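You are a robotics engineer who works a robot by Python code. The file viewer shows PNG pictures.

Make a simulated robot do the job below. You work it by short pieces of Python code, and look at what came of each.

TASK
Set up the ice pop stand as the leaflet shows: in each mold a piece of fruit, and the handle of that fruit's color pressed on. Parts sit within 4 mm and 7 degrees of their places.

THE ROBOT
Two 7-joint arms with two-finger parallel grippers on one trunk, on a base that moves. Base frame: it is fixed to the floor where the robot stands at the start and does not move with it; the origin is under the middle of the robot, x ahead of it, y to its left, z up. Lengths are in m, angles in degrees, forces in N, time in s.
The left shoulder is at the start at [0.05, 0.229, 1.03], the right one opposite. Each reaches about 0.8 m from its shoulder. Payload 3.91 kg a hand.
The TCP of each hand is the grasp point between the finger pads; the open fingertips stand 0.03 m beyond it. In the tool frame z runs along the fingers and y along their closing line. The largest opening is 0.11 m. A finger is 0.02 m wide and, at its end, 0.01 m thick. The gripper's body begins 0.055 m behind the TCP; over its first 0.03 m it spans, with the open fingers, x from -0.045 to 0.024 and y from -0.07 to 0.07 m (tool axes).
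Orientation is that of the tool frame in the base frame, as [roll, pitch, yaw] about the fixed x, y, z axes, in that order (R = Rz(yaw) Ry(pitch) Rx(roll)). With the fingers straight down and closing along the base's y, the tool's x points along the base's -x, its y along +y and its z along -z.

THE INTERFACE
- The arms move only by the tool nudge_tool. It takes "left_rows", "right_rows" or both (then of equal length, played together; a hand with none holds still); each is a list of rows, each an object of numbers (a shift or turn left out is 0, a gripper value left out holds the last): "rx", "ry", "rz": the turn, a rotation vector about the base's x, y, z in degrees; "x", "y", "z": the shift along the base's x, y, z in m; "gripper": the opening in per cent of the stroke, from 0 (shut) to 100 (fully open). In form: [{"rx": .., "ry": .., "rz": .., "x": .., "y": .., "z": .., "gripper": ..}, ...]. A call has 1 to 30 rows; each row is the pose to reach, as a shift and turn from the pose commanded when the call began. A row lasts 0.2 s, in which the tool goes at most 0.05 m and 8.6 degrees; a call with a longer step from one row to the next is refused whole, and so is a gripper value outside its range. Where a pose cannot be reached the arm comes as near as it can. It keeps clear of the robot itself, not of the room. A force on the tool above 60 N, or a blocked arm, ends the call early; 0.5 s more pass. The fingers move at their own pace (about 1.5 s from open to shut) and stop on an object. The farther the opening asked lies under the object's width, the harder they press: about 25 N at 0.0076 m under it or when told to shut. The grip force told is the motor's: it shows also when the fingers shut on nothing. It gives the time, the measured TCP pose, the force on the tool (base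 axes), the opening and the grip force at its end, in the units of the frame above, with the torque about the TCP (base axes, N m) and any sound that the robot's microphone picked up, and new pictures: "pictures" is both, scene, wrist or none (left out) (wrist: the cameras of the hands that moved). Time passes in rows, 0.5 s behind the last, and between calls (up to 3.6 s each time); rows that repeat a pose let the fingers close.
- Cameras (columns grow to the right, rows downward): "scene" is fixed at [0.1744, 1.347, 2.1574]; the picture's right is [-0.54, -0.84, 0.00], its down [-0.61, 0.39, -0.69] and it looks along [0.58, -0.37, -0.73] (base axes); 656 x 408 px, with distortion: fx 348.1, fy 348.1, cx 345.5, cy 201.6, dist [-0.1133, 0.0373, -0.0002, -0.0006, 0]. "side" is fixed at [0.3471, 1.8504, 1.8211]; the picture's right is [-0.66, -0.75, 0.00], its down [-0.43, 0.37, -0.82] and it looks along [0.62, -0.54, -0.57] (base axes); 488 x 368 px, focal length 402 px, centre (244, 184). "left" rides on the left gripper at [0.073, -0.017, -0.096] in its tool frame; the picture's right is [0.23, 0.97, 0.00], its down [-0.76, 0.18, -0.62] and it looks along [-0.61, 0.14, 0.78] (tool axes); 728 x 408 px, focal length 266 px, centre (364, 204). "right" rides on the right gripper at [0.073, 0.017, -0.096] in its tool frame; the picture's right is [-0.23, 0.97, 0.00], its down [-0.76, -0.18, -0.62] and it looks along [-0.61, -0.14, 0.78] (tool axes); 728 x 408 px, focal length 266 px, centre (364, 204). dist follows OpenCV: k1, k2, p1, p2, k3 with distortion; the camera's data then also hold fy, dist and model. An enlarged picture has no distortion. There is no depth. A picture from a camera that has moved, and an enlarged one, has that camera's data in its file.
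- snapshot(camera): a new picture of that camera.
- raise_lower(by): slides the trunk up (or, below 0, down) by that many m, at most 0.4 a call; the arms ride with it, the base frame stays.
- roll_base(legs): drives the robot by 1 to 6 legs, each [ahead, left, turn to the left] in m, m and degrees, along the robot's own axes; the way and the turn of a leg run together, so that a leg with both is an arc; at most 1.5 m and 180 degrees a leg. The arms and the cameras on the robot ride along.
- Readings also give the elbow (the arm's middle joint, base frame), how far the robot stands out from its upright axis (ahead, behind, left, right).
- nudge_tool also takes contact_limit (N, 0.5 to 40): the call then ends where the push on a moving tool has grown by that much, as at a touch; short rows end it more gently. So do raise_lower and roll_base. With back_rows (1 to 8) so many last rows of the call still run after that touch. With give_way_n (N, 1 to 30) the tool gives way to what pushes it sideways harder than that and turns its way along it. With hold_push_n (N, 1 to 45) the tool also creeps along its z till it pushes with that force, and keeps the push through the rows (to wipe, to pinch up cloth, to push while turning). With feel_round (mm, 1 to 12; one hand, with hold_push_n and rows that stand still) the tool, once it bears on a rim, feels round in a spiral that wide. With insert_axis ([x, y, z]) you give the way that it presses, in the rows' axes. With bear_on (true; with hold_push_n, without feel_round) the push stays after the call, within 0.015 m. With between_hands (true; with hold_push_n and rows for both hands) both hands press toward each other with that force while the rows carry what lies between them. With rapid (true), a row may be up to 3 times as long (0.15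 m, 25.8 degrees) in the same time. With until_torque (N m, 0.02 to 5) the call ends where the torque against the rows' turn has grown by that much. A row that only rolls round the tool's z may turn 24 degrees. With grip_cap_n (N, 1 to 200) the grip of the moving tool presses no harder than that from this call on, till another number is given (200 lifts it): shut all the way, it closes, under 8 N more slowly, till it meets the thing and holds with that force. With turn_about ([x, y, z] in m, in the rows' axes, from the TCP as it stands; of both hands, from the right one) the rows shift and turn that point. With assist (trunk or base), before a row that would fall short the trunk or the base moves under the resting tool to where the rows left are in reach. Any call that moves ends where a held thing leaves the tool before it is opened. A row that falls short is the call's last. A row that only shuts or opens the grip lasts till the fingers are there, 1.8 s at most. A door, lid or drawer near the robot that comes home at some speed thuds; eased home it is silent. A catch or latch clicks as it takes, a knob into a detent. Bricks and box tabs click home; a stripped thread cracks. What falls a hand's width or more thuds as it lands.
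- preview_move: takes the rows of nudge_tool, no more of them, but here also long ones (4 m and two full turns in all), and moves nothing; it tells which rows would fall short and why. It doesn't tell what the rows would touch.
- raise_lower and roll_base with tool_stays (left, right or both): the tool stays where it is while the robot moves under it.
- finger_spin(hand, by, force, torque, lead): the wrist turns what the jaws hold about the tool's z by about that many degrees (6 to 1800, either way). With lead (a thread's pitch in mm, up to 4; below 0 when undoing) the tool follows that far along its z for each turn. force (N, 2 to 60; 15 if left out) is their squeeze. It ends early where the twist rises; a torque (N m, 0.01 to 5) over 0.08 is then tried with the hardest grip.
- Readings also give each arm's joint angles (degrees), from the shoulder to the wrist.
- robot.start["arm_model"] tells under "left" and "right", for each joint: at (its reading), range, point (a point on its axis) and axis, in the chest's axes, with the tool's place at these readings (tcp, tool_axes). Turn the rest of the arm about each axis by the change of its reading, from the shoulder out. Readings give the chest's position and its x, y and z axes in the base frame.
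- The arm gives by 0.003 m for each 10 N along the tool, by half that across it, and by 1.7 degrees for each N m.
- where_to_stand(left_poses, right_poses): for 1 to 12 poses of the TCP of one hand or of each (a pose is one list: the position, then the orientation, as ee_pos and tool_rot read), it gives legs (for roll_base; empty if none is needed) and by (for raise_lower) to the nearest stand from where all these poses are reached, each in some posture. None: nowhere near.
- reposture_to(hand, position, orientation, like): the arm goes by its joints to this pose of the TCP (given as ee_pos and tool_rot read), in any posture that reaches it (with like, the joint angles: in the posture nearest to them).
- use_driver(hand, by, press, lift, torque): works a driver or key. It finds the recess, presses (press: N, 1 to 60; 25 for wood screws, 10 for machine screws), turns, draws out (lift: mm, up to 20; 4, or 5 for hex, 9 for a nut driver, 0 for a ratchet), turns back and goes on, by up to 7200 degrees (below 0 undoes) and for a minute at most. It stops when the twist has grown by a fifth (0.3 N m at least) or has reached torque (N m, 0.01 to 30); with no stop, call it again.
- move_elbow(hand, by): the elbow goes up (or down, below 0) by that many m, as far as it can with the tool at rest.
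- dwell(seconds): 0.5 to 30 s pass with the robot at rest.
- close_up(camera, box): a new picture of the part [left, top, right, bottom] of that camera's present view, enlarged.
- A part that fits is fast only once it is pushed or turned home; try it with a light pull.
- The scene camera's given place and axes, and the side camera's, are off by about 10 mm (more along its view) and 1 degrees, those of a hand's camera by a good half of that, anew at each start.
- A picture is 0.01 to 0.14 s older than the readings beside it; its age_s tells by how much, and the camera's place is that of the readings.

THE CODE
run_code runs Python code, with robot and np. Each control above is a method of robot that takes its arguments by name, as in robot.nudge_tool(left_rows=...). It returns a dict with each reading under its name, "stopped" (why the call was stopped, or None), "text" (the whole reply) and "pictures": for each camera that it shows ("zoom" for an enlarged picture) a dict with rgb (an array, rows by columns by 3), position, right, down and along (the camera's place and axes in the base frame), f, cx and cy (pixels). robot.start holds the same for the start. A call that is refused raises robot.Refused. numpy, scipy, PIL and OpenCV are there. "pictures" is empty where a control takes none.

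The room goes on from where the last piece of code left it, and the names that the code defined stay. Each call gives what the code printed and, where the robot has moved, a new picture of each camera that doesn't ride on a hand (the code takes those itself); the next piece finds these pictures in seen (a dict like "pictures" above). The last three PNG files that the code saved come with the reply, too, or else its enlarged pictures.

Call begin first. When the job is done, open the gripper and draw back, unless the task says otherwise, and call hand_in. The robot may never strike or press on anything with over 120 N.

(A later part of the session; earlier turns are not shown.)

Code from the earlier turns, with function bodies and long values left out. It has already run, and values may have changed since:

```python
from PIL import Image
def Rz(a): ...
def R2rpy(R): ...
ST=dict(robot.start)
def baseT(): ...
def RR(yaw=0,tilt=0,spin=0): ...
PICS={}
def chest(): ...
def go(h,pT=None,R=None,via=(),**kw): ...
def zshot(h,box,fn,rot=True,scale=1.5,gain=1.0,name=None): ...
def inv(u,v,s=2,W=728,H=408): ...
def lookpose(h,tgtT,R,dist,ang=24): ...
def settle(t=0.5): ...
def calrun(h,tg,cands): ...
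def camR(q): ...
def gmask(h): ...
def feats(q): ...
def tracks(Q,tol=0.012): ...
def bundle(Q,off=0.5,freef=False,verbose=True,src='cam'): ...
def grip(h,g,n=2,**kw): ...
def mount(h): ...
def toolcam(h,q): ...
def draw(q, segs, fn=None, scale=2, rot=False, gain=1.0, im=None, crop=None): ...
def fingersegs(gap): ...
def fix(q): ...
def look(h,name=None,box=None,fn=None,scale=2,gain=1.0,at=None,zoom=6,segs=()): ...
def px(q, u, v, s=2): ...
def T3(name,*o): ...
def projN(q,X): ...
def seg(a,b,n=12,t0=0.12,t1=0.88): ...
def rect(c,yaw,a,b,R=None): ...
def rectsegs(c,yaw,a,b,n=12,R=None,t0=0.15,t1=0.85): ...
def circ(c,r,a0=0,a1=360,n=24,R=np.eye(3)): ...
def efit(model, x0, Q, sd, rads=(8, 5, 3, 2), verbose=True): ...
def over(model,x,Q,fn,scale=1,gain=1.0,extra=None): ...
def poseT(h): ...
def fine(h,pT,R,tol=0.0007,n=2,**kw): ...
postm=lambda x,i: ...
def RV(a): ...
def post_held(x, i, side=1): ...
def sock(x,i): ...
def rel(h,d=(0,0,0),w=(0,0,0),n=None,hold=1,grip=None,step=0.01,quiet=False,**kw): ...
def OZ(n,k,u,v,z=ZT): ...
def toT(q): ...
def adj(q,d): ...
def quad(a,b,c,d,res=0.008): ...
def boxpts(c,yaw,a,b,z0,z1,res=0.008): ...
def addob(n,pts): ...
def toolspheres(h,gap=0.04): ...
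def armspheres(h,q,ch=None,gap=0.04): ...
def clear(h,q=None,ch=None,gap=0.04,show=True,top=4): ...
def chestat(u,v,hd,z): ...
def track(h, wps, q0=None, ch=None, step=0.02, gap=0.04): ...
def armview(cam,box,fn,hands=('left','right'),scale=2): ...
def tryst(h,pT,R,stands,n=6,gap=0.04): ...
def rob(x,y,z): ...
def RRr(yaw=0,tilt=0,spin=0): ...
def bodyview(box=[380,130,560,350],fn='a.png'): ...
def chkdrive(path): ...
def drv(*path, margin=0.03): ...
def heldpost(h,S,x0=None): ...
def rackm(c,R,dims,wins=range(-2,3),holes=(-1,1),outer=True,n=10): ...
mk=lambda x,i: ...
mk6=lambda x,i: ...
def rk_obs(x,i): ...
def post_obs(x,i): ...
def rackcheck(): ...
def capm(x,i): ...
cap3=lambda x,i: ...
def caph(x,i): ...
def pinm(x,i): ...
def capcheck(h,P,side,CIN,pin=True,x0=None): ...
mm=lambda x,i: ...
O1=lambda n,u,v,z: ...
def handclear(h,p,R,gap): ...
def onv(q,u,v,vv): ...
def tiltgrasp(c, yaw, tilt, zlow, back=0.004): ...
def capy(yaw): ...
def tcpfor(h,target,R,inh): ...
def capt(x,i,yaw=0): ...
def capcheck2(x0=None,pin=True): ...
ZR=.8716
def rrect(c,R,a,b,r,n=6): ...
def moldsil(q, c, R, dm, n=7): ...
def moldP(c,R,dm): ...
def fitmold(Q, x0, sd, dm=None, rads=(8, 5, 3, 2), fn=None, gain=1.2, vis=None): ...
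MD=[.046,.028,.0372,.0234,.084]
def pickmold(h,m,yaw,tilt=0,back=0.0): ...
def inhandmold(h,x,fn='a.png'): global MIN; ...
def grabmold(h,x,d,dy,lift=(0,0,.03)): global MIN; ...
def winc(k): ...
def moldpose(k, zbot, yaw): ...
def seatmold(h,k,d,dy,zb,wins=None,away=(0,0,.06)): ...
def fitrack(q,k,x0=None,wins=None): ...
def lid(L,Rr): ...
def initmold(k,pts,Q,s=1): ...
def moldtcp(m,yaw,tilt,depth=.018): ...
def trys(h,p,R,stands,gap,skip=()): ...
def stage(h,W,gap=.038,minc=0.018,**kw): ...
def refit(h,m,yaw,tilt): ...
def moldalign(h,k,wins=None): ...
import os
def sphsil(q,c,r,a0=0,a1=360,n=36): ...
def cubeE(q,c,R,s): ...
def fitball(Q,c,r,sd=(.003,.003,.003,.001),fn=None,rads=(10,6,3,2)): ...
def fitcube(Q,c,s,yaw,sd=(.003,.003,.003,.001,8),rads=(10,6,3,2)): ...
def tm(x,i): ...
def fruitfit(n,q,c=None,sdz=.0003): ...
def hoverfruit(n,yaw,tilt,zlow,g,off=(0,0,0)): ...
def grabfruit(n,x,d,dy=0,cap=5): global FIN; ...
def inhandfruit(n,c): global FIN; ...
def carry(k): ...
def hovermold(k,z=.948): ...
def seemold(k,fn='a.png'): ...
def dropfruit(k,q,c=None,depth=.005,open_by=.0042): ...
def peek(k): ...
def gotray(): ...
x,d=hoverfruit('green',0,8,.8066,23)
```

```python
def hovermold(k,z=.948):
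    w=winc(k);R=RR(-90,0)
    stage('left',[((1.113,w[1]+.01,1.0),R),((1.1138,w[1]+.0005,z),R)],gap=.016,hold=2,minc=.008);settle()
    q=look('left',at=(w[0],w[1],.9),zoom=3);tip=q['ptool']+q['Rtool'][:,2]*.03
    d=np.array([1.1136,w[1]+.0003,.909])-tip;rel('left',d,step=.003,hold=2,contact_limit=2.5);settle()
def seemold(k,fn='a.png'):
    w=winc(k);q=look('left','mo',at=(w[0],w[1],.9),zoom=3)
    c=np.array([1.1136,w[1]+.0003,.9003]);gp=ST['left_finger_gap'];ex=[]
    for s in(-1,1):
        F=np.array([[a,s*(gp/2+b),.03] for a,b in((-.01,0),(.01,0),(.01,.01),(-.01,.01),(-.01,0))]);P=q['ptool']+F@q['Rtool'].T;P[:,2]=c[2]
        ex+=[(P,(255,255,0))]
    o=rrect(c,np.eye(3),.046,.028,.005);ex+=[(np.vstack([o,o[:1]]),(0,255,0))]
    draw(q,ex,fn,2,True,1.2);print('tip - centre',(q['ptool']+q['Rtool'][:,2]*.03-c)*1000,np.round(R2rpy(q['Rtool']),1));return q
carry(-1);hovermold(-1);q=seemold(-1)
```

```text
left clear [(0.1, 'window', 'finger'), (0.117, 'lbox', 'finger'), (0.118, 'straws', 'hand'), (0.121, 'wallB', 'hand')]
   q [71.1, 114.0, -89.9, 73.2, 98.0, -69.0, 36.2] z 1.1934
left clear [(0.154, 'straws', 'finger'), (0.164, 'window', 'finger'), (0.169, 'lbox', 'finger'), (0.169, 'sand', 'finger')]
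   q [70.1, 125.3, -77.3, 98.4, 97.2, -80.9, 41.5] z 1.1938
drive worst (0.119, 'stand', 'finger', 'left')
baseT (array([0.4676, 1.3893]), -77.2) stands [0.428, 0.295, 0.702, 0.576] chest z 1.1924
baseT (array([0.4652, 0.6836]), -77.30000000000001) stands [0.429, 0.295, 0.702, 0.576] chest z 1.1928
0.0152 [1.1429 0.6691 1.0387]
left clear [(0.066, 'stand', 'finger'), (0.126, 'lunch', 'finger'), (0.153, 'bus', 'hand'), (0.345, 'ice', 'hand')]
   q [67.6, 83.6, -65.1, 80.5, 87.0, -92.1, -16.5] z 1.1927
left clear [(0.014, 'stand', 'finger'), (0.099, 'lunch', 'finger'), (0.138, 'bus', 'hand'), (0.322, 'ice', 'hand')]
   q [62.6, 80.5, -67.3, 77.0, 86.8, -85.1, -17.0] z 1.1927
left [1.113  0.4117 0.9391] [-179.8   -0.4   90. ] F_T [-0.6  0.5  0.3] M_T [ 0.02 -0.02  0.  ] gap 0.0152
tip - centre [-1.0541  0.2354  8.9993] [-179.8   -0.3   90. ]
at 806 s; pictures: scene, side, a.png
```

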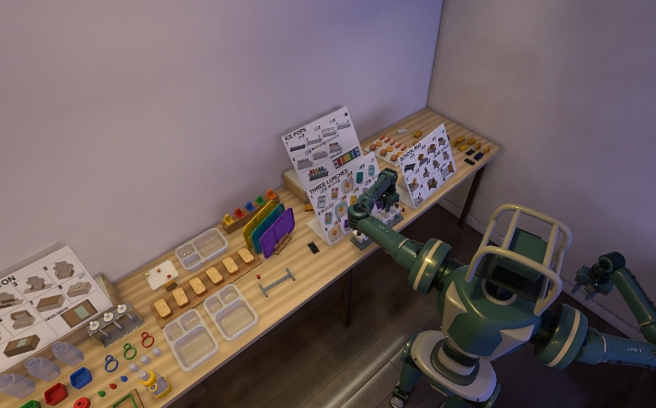

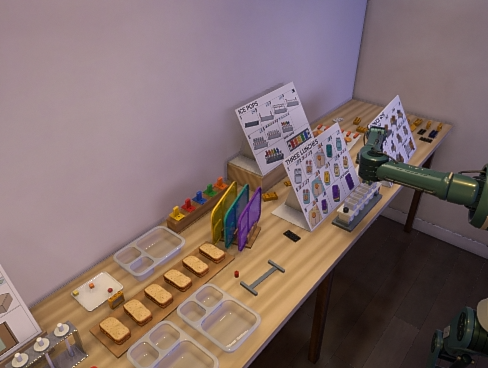

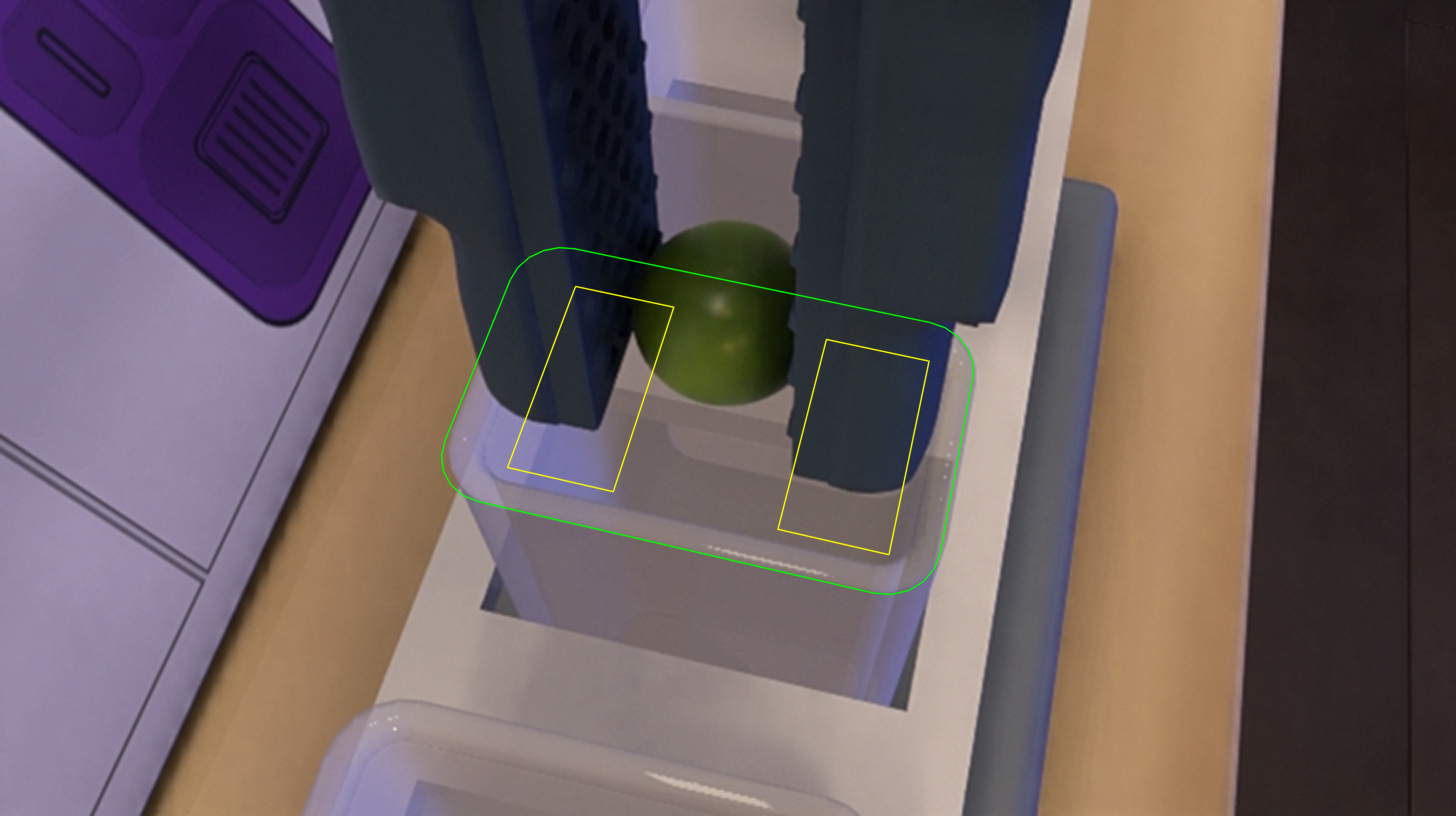

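```python
dropfruit(-1,q,c=(1.1133,winc(-1)[1]+.0004),depth=.0045,open_by=.0036)
os.replace('b.png','c.png');os.replace('a.png','b.png')
def peek(k):
    rel('left',[0,0,.04],step=.008)
    w=winc(k);stage('left',[((1.12,w[1]-.045,.985),RR(-90,-12))],gap=.02,hold=1);settle()
    q=look('left','pk',at=(w[0],w[1]-.01,.86),zoom=2.2,fn='a.png',gain=1.2);print(q['position'])
peek(-1)
```

```text
left [1.114  0.4115 0.9244] [-179.8   -0.4   90. ] F_T [-0.2 -0.7  0. ] M_T [-0.02 -0.01 -0.01] gap 0.0152
left gap 0.0187 gf 0.0 F [0.4, -0.9, 0.5]
left [1.1145 0.4129 0.9653] [-179.8   -0.3   90. ] F_T [-0.8 -1.2  0.2] M_T [-0.01  0.02 -0.02] gap 0.0187
left clear [(0.048, 'stand', 'finger'), (0.076, 'bus', 'hand'), (0.11, 'lunch', 'finger'), (0.327, 'ice', 'hand')]
   q [74.2, 63.4, -68.5, 56.6, 75.9, -103.3, -21.5] z 1.1955
[1.0999 0.4133 1.088 ]
at 814 s; pictures: scene, side, b.png, c.png, a.png
```

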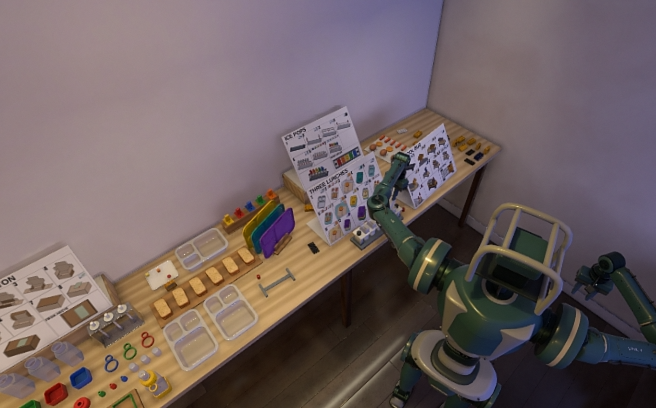

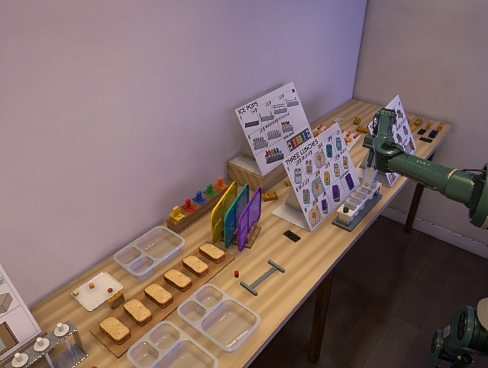

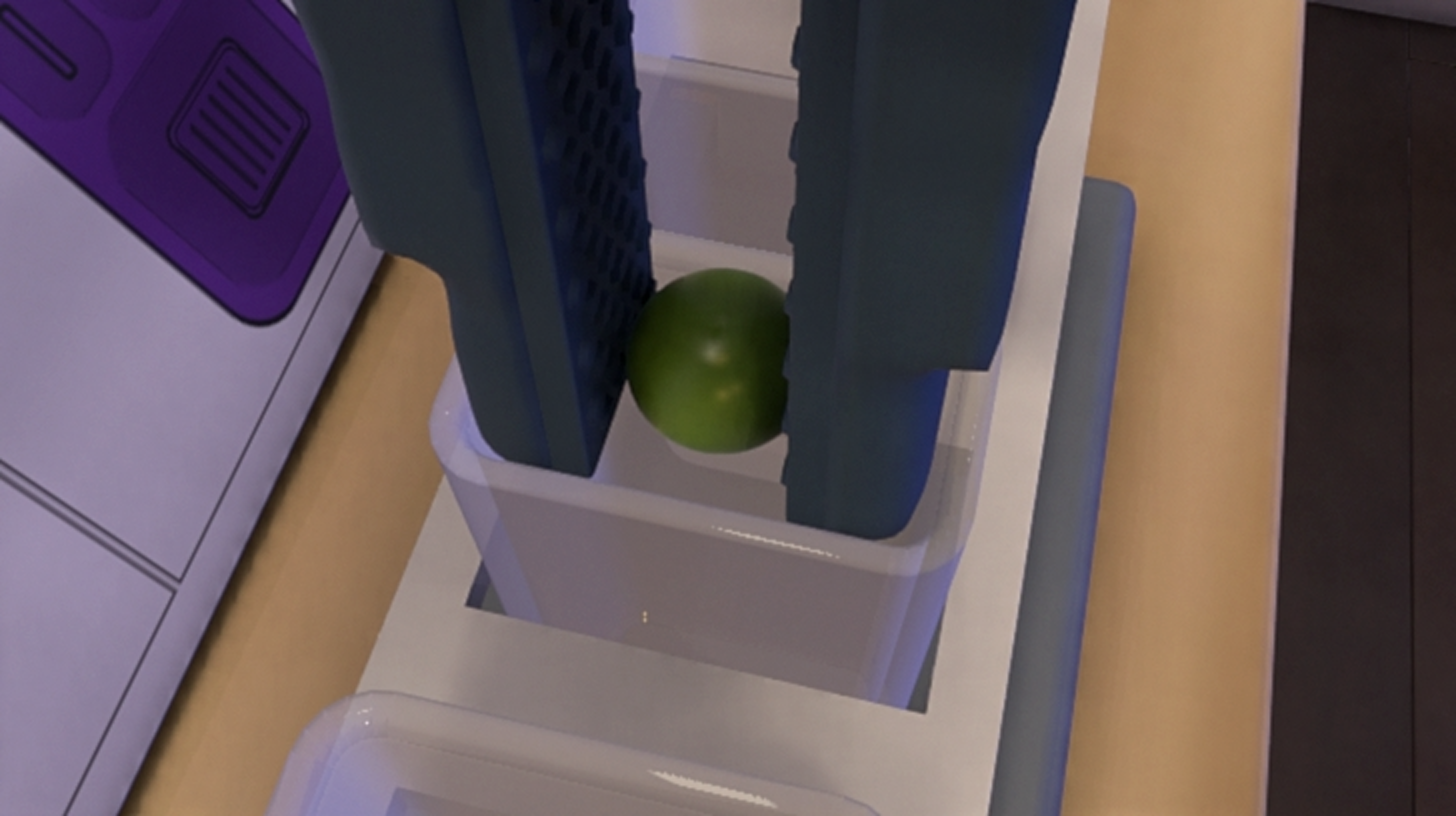

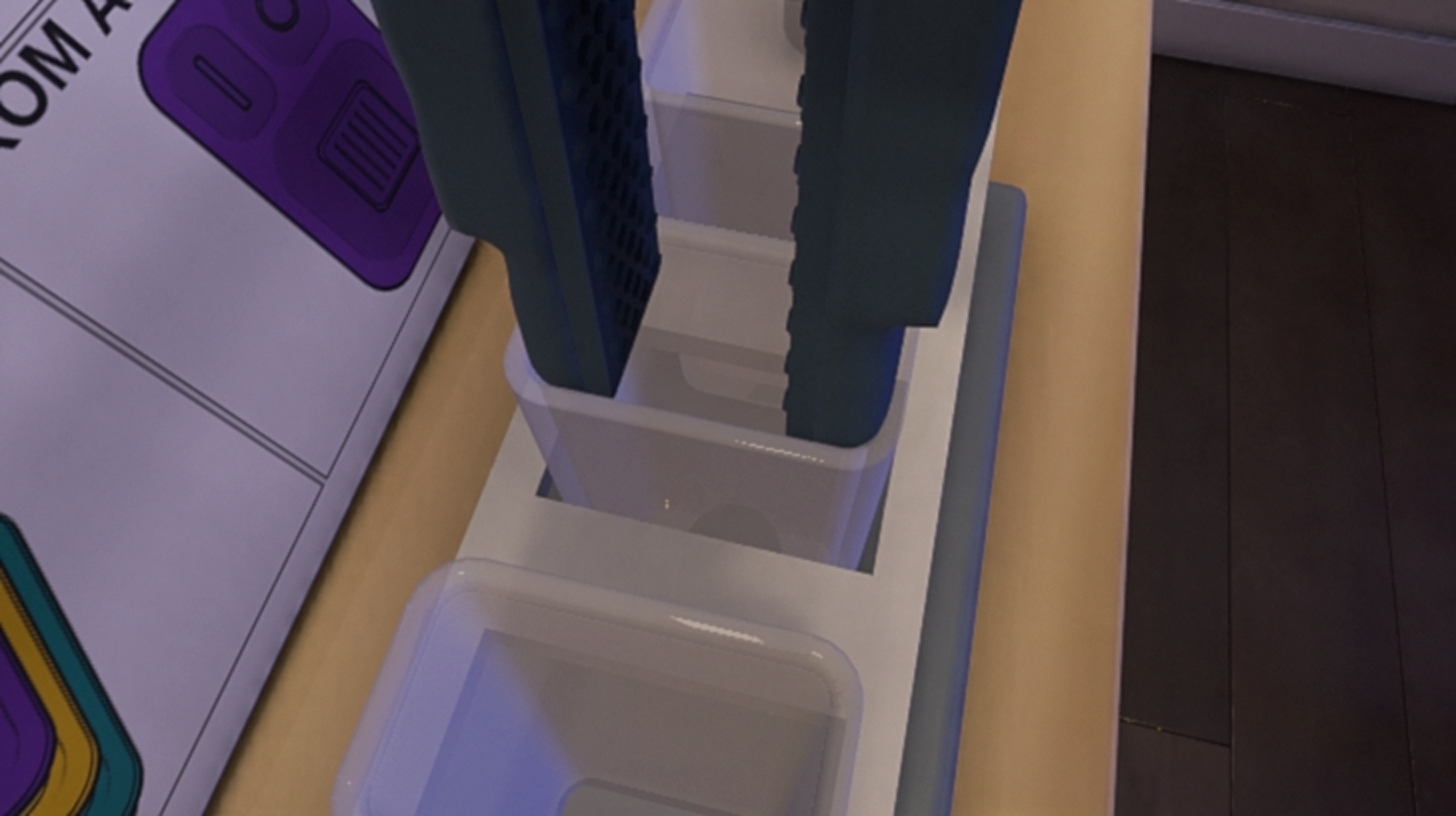

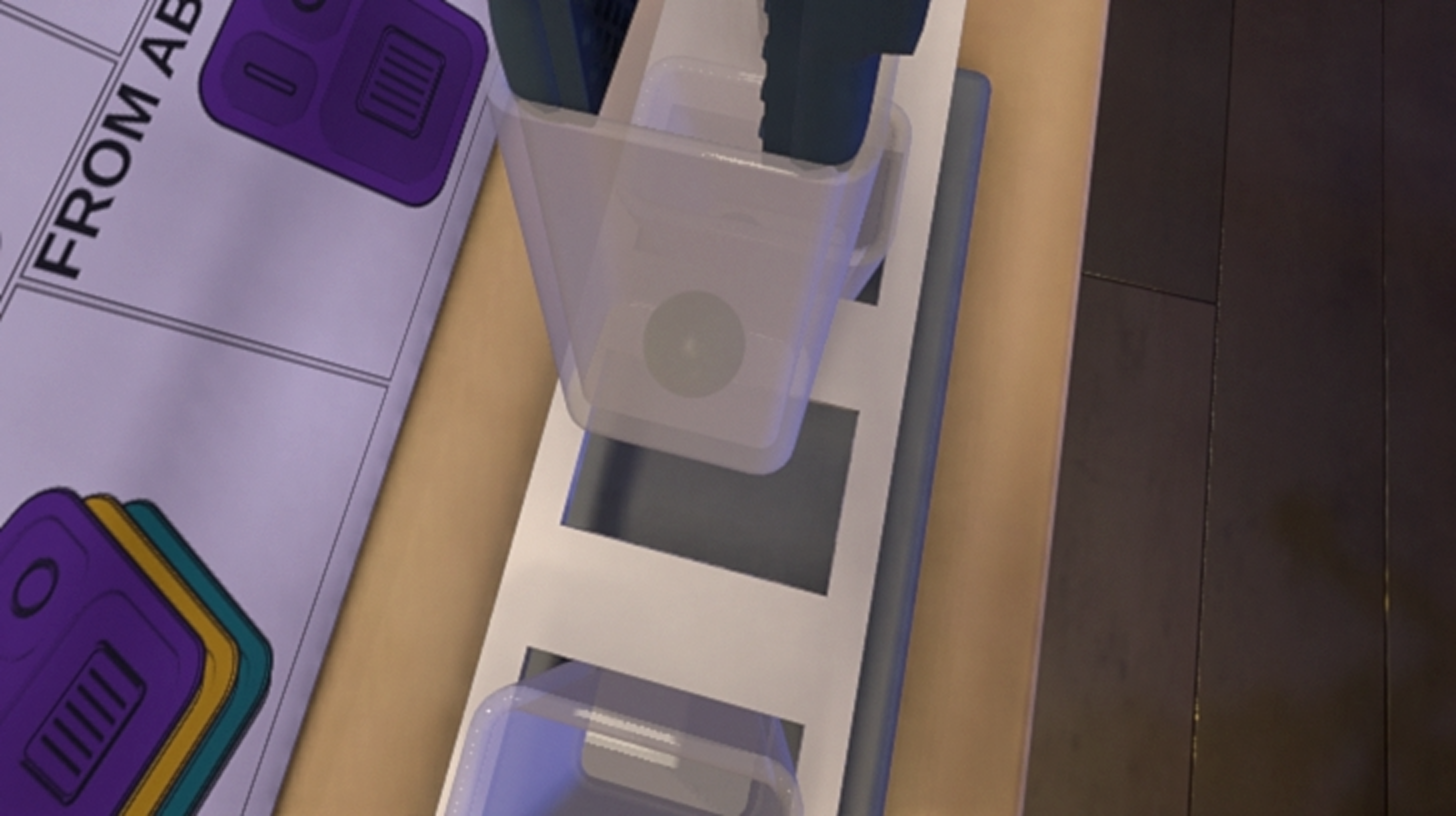

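```python
q=look('left','hang',at=poseT('left')[0]-[0,-.015,.07],zoom=2.2,fn='a.png',gain=1.2)
r=robot.close_up(camera='side',box=[325,140,405,230]);Image.fromarray(r['pictures']['zoom']['rgb']).save('b.png')
r=robot.close_up(camera='scene',box=[345,170,425,250]);Image.fromarray(r['pictures']['zoom']['rgb']).save('c.png')
print(q['ptool'],R2rpy(q['Rtool']),ST['left_finger_gap'],ST['left_grasp_force'])
```

```text
[1.1205 0.3648 0.983 ] [np.float64(-179.940886139181), np.float64(-11.709958752328808), np.float64(90.10677113269375)] 0.0184 0.0
at 814 s; pictures: a.png, b.png, c.png
```

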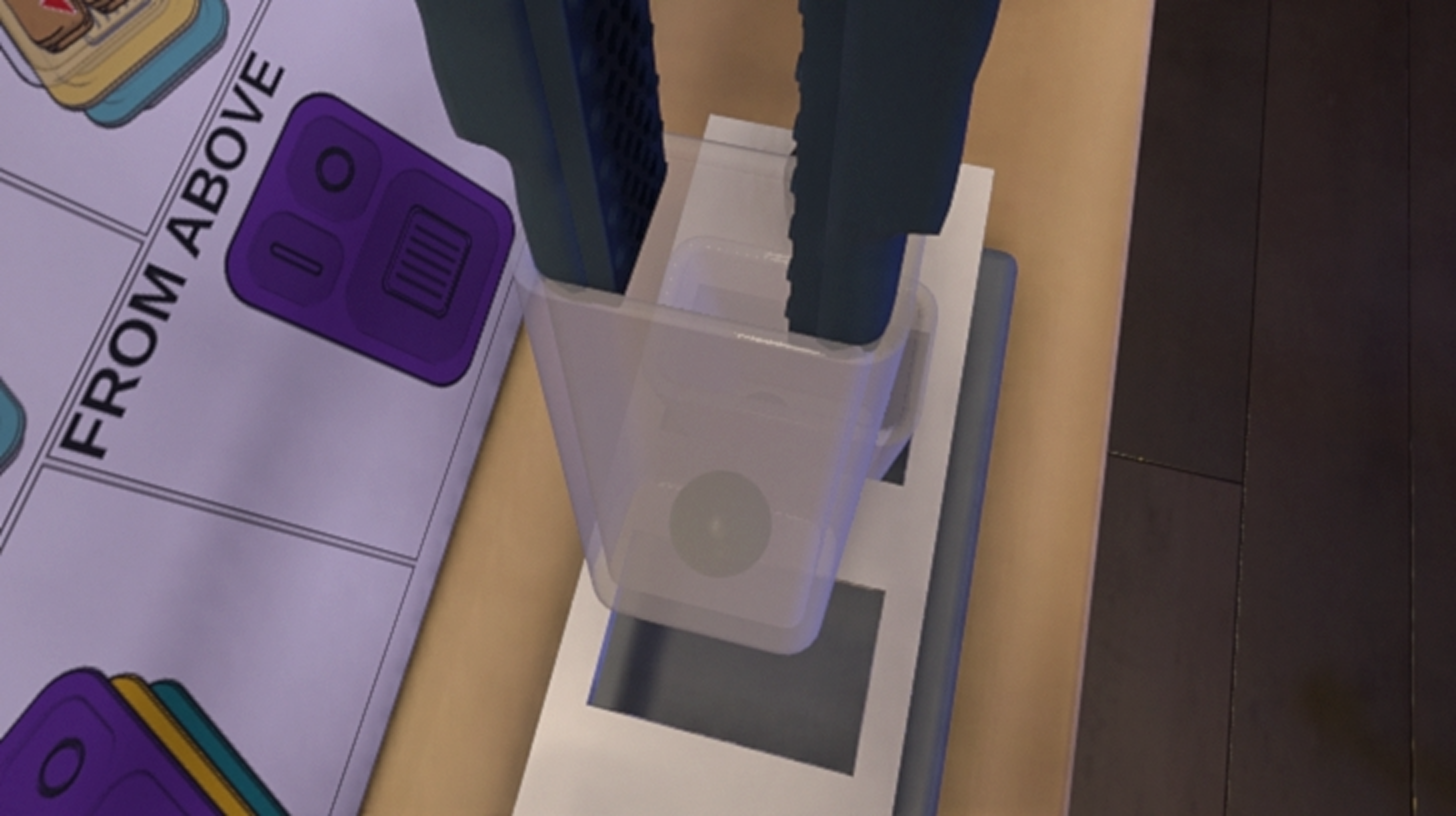

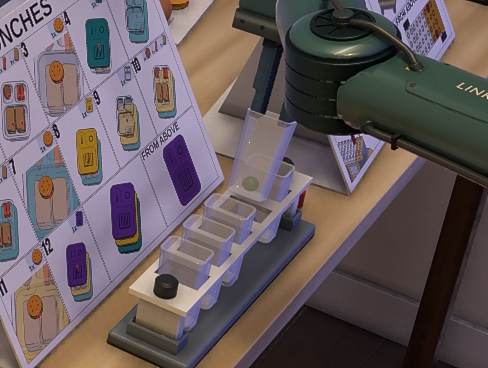

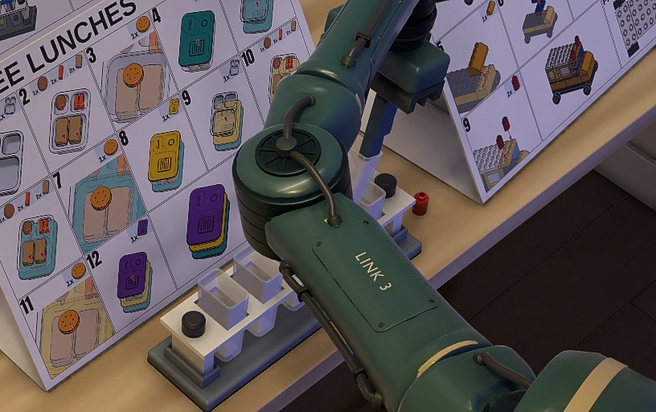

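```python
q=PICS['hang'];top=q['ptool']+q['Rtool'][:,2]*.025
best=[]
for rx in (10,14,18,22,26):
    x0=[*top,rx,0,0]
    Rm=RV([rx,0,0]);P=moldP(top,Rm,MD);uv=projN(q,P[48:]);print(rx,np.round((np.array([728,408])-uv)*2).max(0),np.round((np.array([728,408])-uv)*2).min(0))
y=fitmold([q],[*top,20,0,0],[.001,.001,.001,4,2,2],MD,fn='a.png',rads=(12,8,4,2))
Rm=RV([y[3],y[4],0])@Rz(y[5]);print('bottom',y[:3]-Rm[:,2]*MD[4],q['Rtool'].T@(y[:3]-q['ptool']))
```

```text
10 [848. 568.] [619. 398.]
14 [841. 602.] [608. 429.]
18 [835. 637.] [597. 461.]
22 [828. 672.] [584. 493.]
26 [821. 707.] [571. 526.]
fit [ 1.1224  0.3687  0.9578 21.1772  2.5976 -0.0056] med res px 0.23 n 59
bottom [1.1187 0.399  0.8796] [-0.0013  0.0019  0.0255]
at 814 s; pictures: a.png
```

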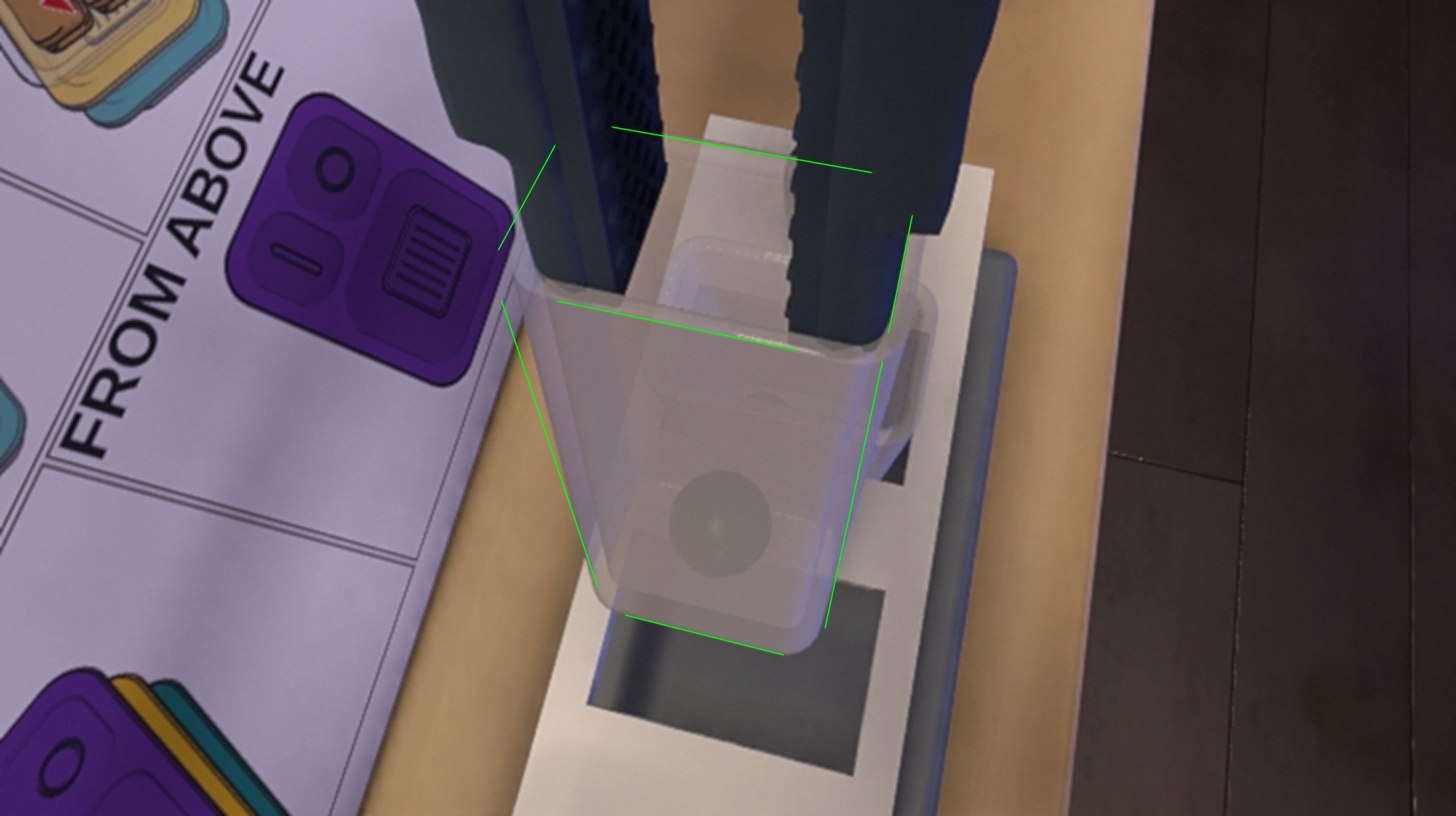

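```python
def swing(B,ang,sh):
    p,R=poseT('left');Rw=RV([ang,0,0]);pn=B+np.array(sh)+Rw@(p-B)
    return rel('left',pn-p,[ang,0,0],step=.003,hold=1)
def fithang(rx,fn='a.png'):
    p,R=poseT('left');q=look('left','hang',at=p-[0,-.01,.07],zoom=2.0)
    top=q['ptool']+q['Rtool']@[-.0008,0,.0255]
    y=fitmold([q],[*top,rx,0,0],[.0002,.0007,.0007,4,.5,.5],MD,fn=fn,rads=(12,8,4,2))
    Rm=RV([y[3],y[4],0])@Rz(y[5]);B=y[:3]-Rm[:,2]*MD[4];print('bottom',B,q['Rtool'].T@(y[:3]-q['ptool']));return y,B,q
B=np.array([1.1205,.399,.8796])
swing(B,-11,(-.004,.006,.001));settle()
y,B,q=fithang(10)
```

```text
left [1.1153 0.3894 0.991 ] [180.   -0.7  90.1] F_T [ 0.2 -0.3 -0.4] M_T [-0.01  0.   -0.05] gap 0.0184
fit [ 1.1173  0.3899  0.966  10.0594  2.4463 -0.4326] med res px 0.19 n 60
bottom [1.1137 0.4046 0.8833] [-0.0009  0.002   0.0245]
at 817 s; pictures: scene, side, a.png
```

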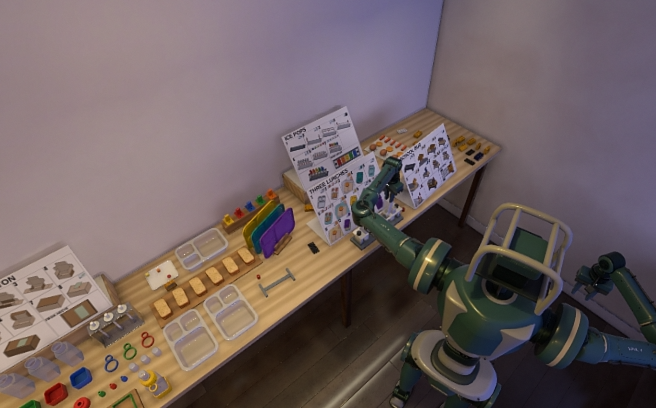

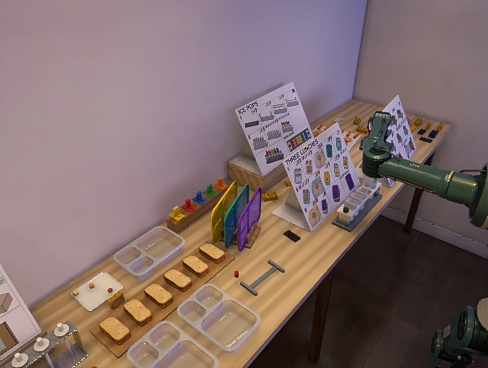

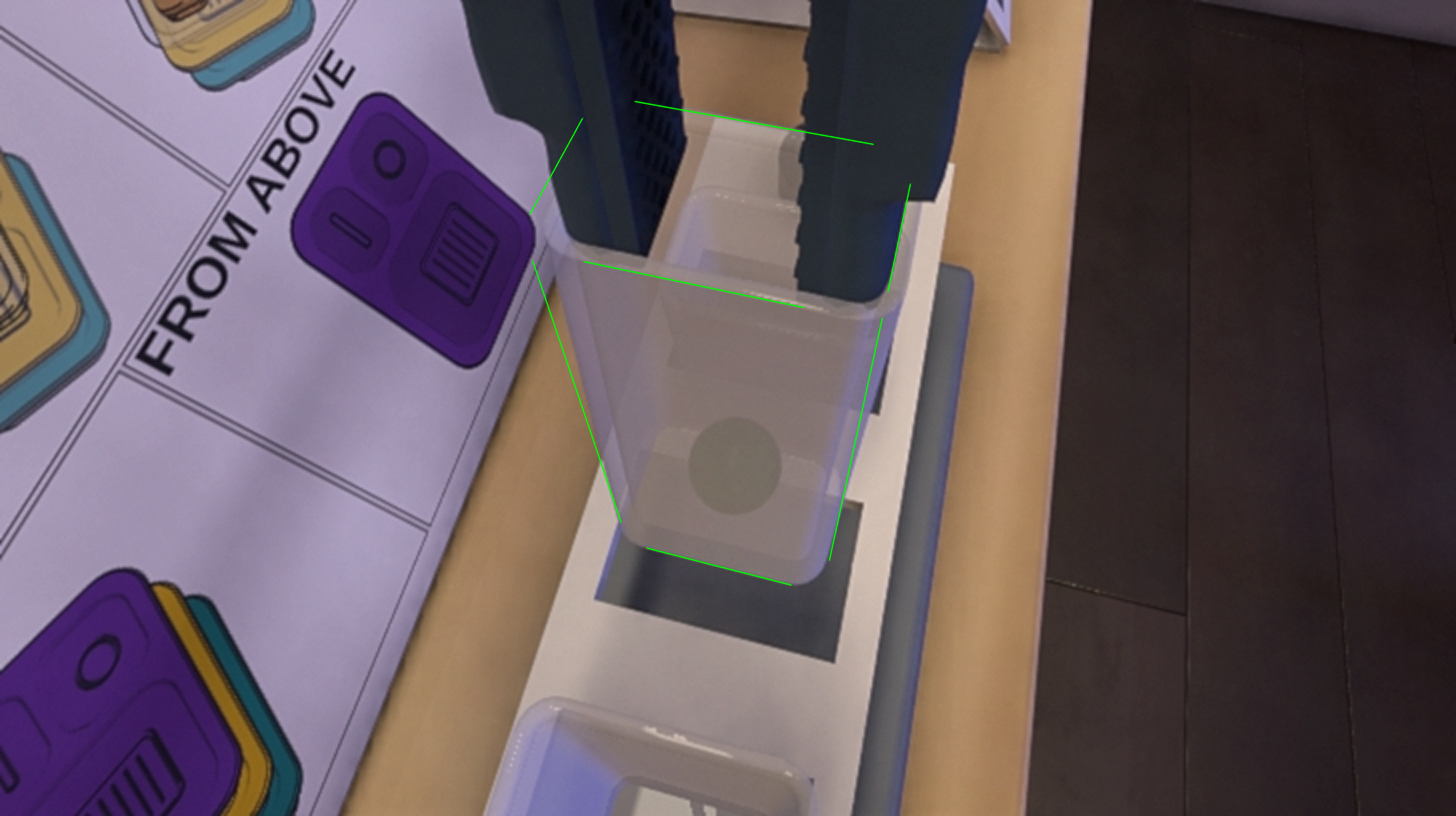

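```python
swing(B,-10,(0,.4112-B[1],-.002));settle()
y,B,q=fithang(0)
x,sg=fitrack(q,-1);w=x[:2]+Rz(x[2])[:2,:2]@[0,-.046];print('window',w,'need',(w-B[:2])*1000)
top=q['ptool']+q['Rtool']@[-.0008,0,.025];print('top by fingers',top)
P=rrect([*B[:2],ZR],np.eye(3),MD[2],MD[3],.004)
draw(q,[(s,(0,255,0)) for s in sg]+[(P,(255,255,0))],'b.png',2,True,1.2);
```

```text
left [1.1163 0.4151 0.9875] [179.8   9.1  90.2] F_T [ 0.7  0.3 -0.6] M_T [-0.01  0.01  0.01] gap 0.0184
fit [ 1.1179  0.411   0.9633  0.2908  2.346  -0.5467] med res px 0.29 n 59
bottom [1.1145 0.4115 0.8794] [-0.0011  0.0019  0.0249]
fit [1.1138 0.4571 0.2502] med res px 0.25 n 56
window [1.114  0.4111] need [-0.444  -0.3722]
top by fingers [1.116  0.4113 0.9632]
at 819 s; pictures: scene, side, a.png, b.png
```

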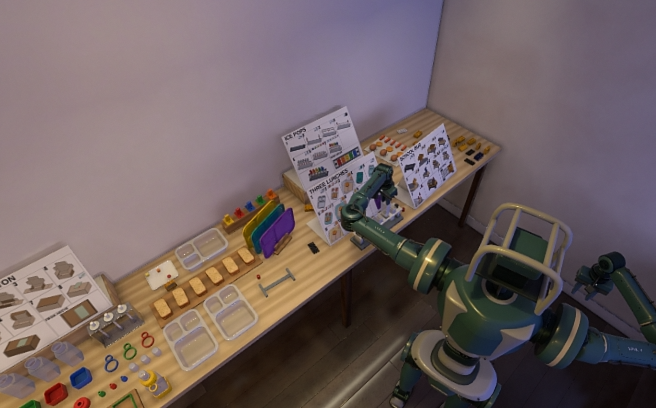

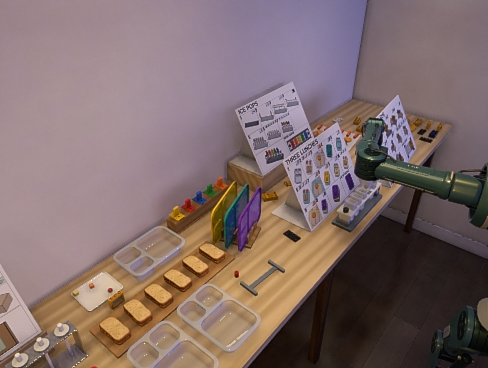

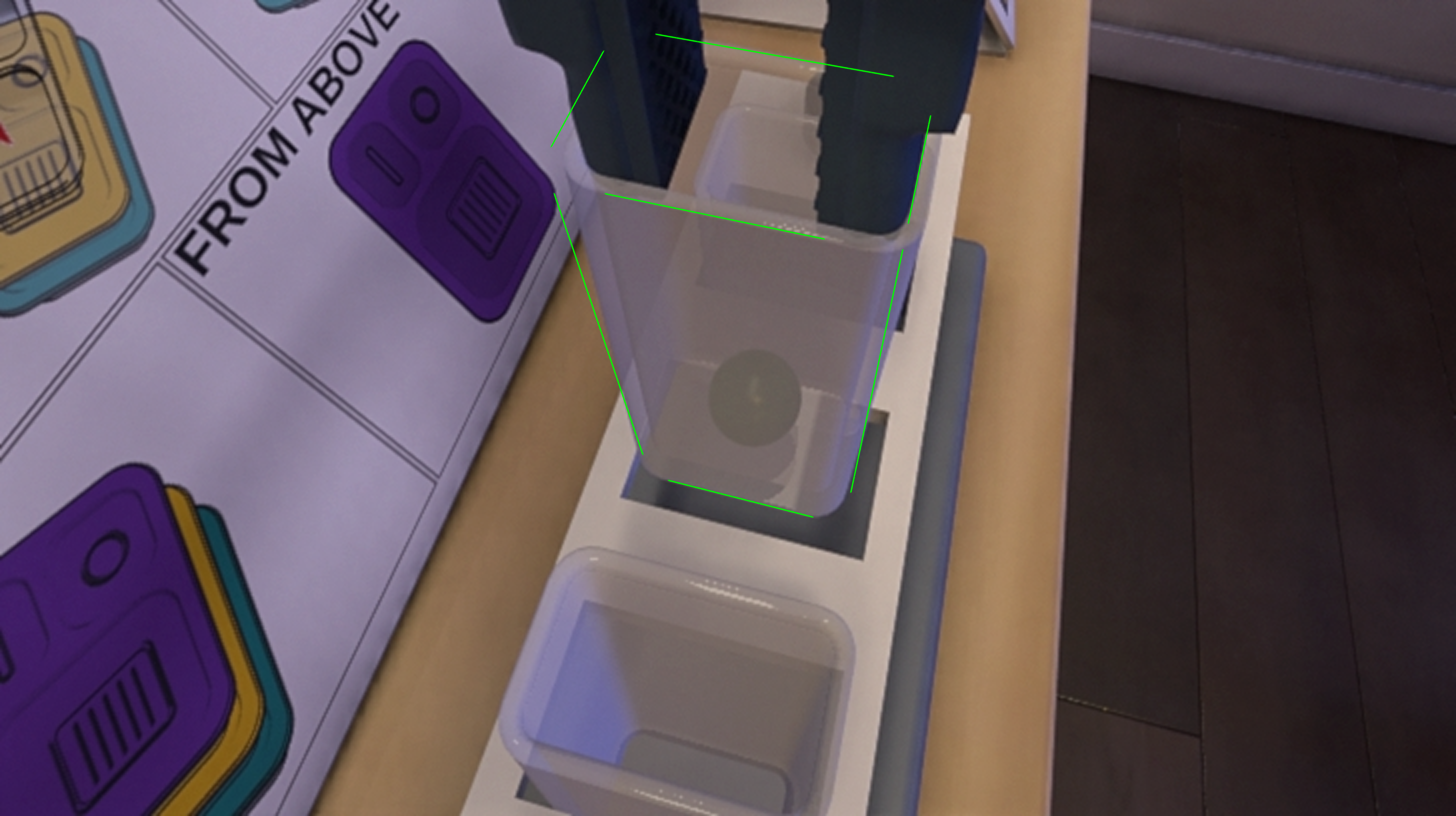

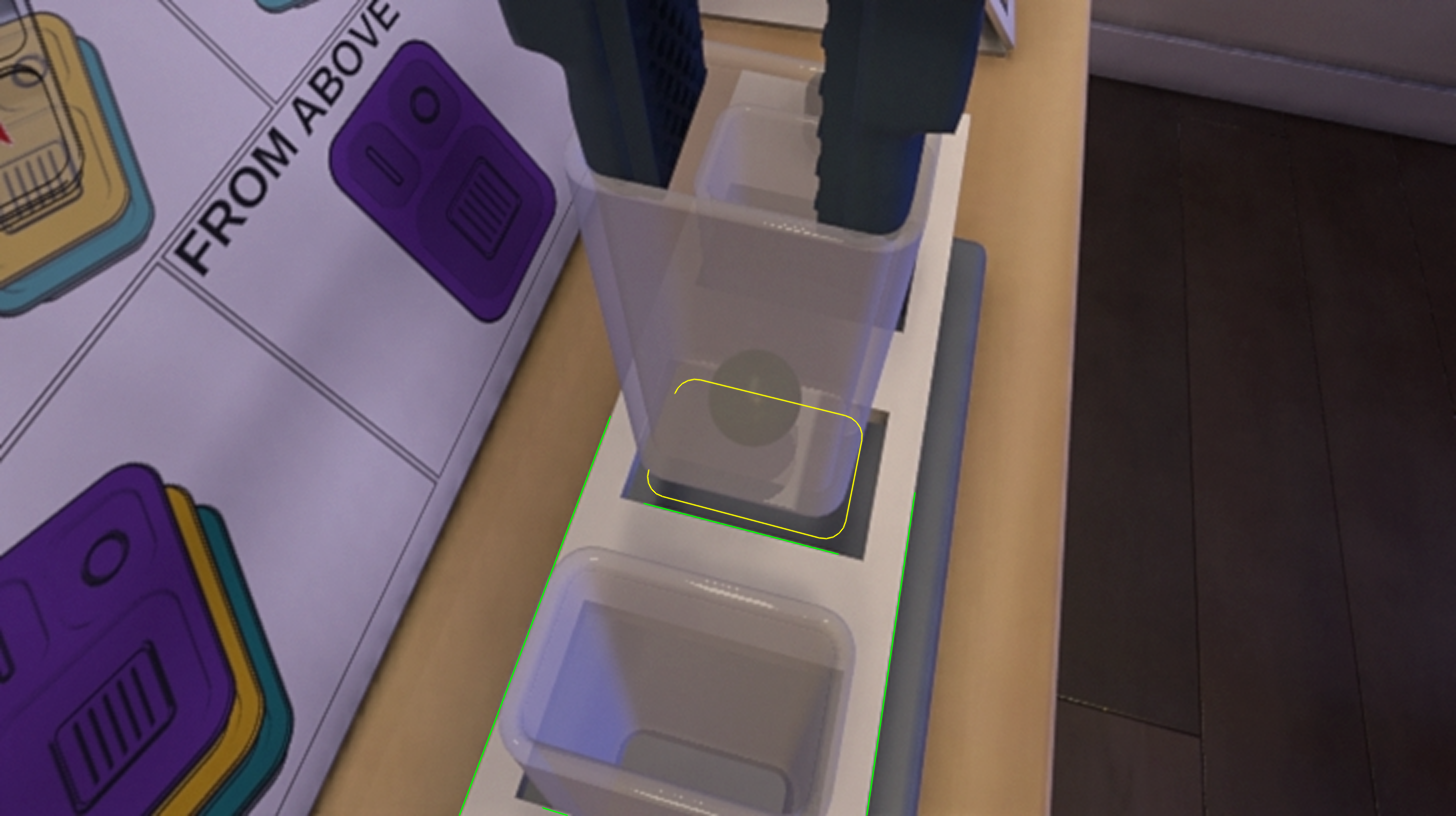

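```python
rel('left',[-.0013,0,0],quiet=True)
r=rel('left',[0,0,-.045],step=.004,contact_limit=2.5);settle()
q=look('left','hang2',at=winc(-1)+[0,.005,.02],zoom=2.4,fn='b.png',gain=1.2)
top=q['ptool']+q['Rtool']@[-.001,0,.025];print('top',top)
assert not r['stopped']
rel('left',[np.clip(1.1138-top[0],-.0015,.0015),np.clip(.4112-top[1],-.0015,.0015),0],quiet=True)
r=rel('left',[0,0,.8995-top[2]],step=.0015,contact_limit=2.5);settle()
q=look('left','hang3',at=winc(-1)+[0,.005,.02],zoom=2.4,fn='a.png',gain=1.2)
top=q['ptool']+q['Rtool']@[-.001,0,.025];print('top',top)
```

```text
left [1.1152 0.4147 0.9447] [179.9   9.1  90.2] F_T [-1.1  1.   0. ] M_T [0.   0.01 0.01] gap 0.0184
top [1.1151 0.4108 0.9197]
left [1.1132 0.4176 0.9235] [179.9   9.1  90.2] F_T [-0.4 -0.2  0.6] M_T [ 0.03  0.02 -0.01] gap 0.0185
top [1.1131 0.4121 0.8989]
at 827 s; pictures: scene, side, b.png, a.png
```

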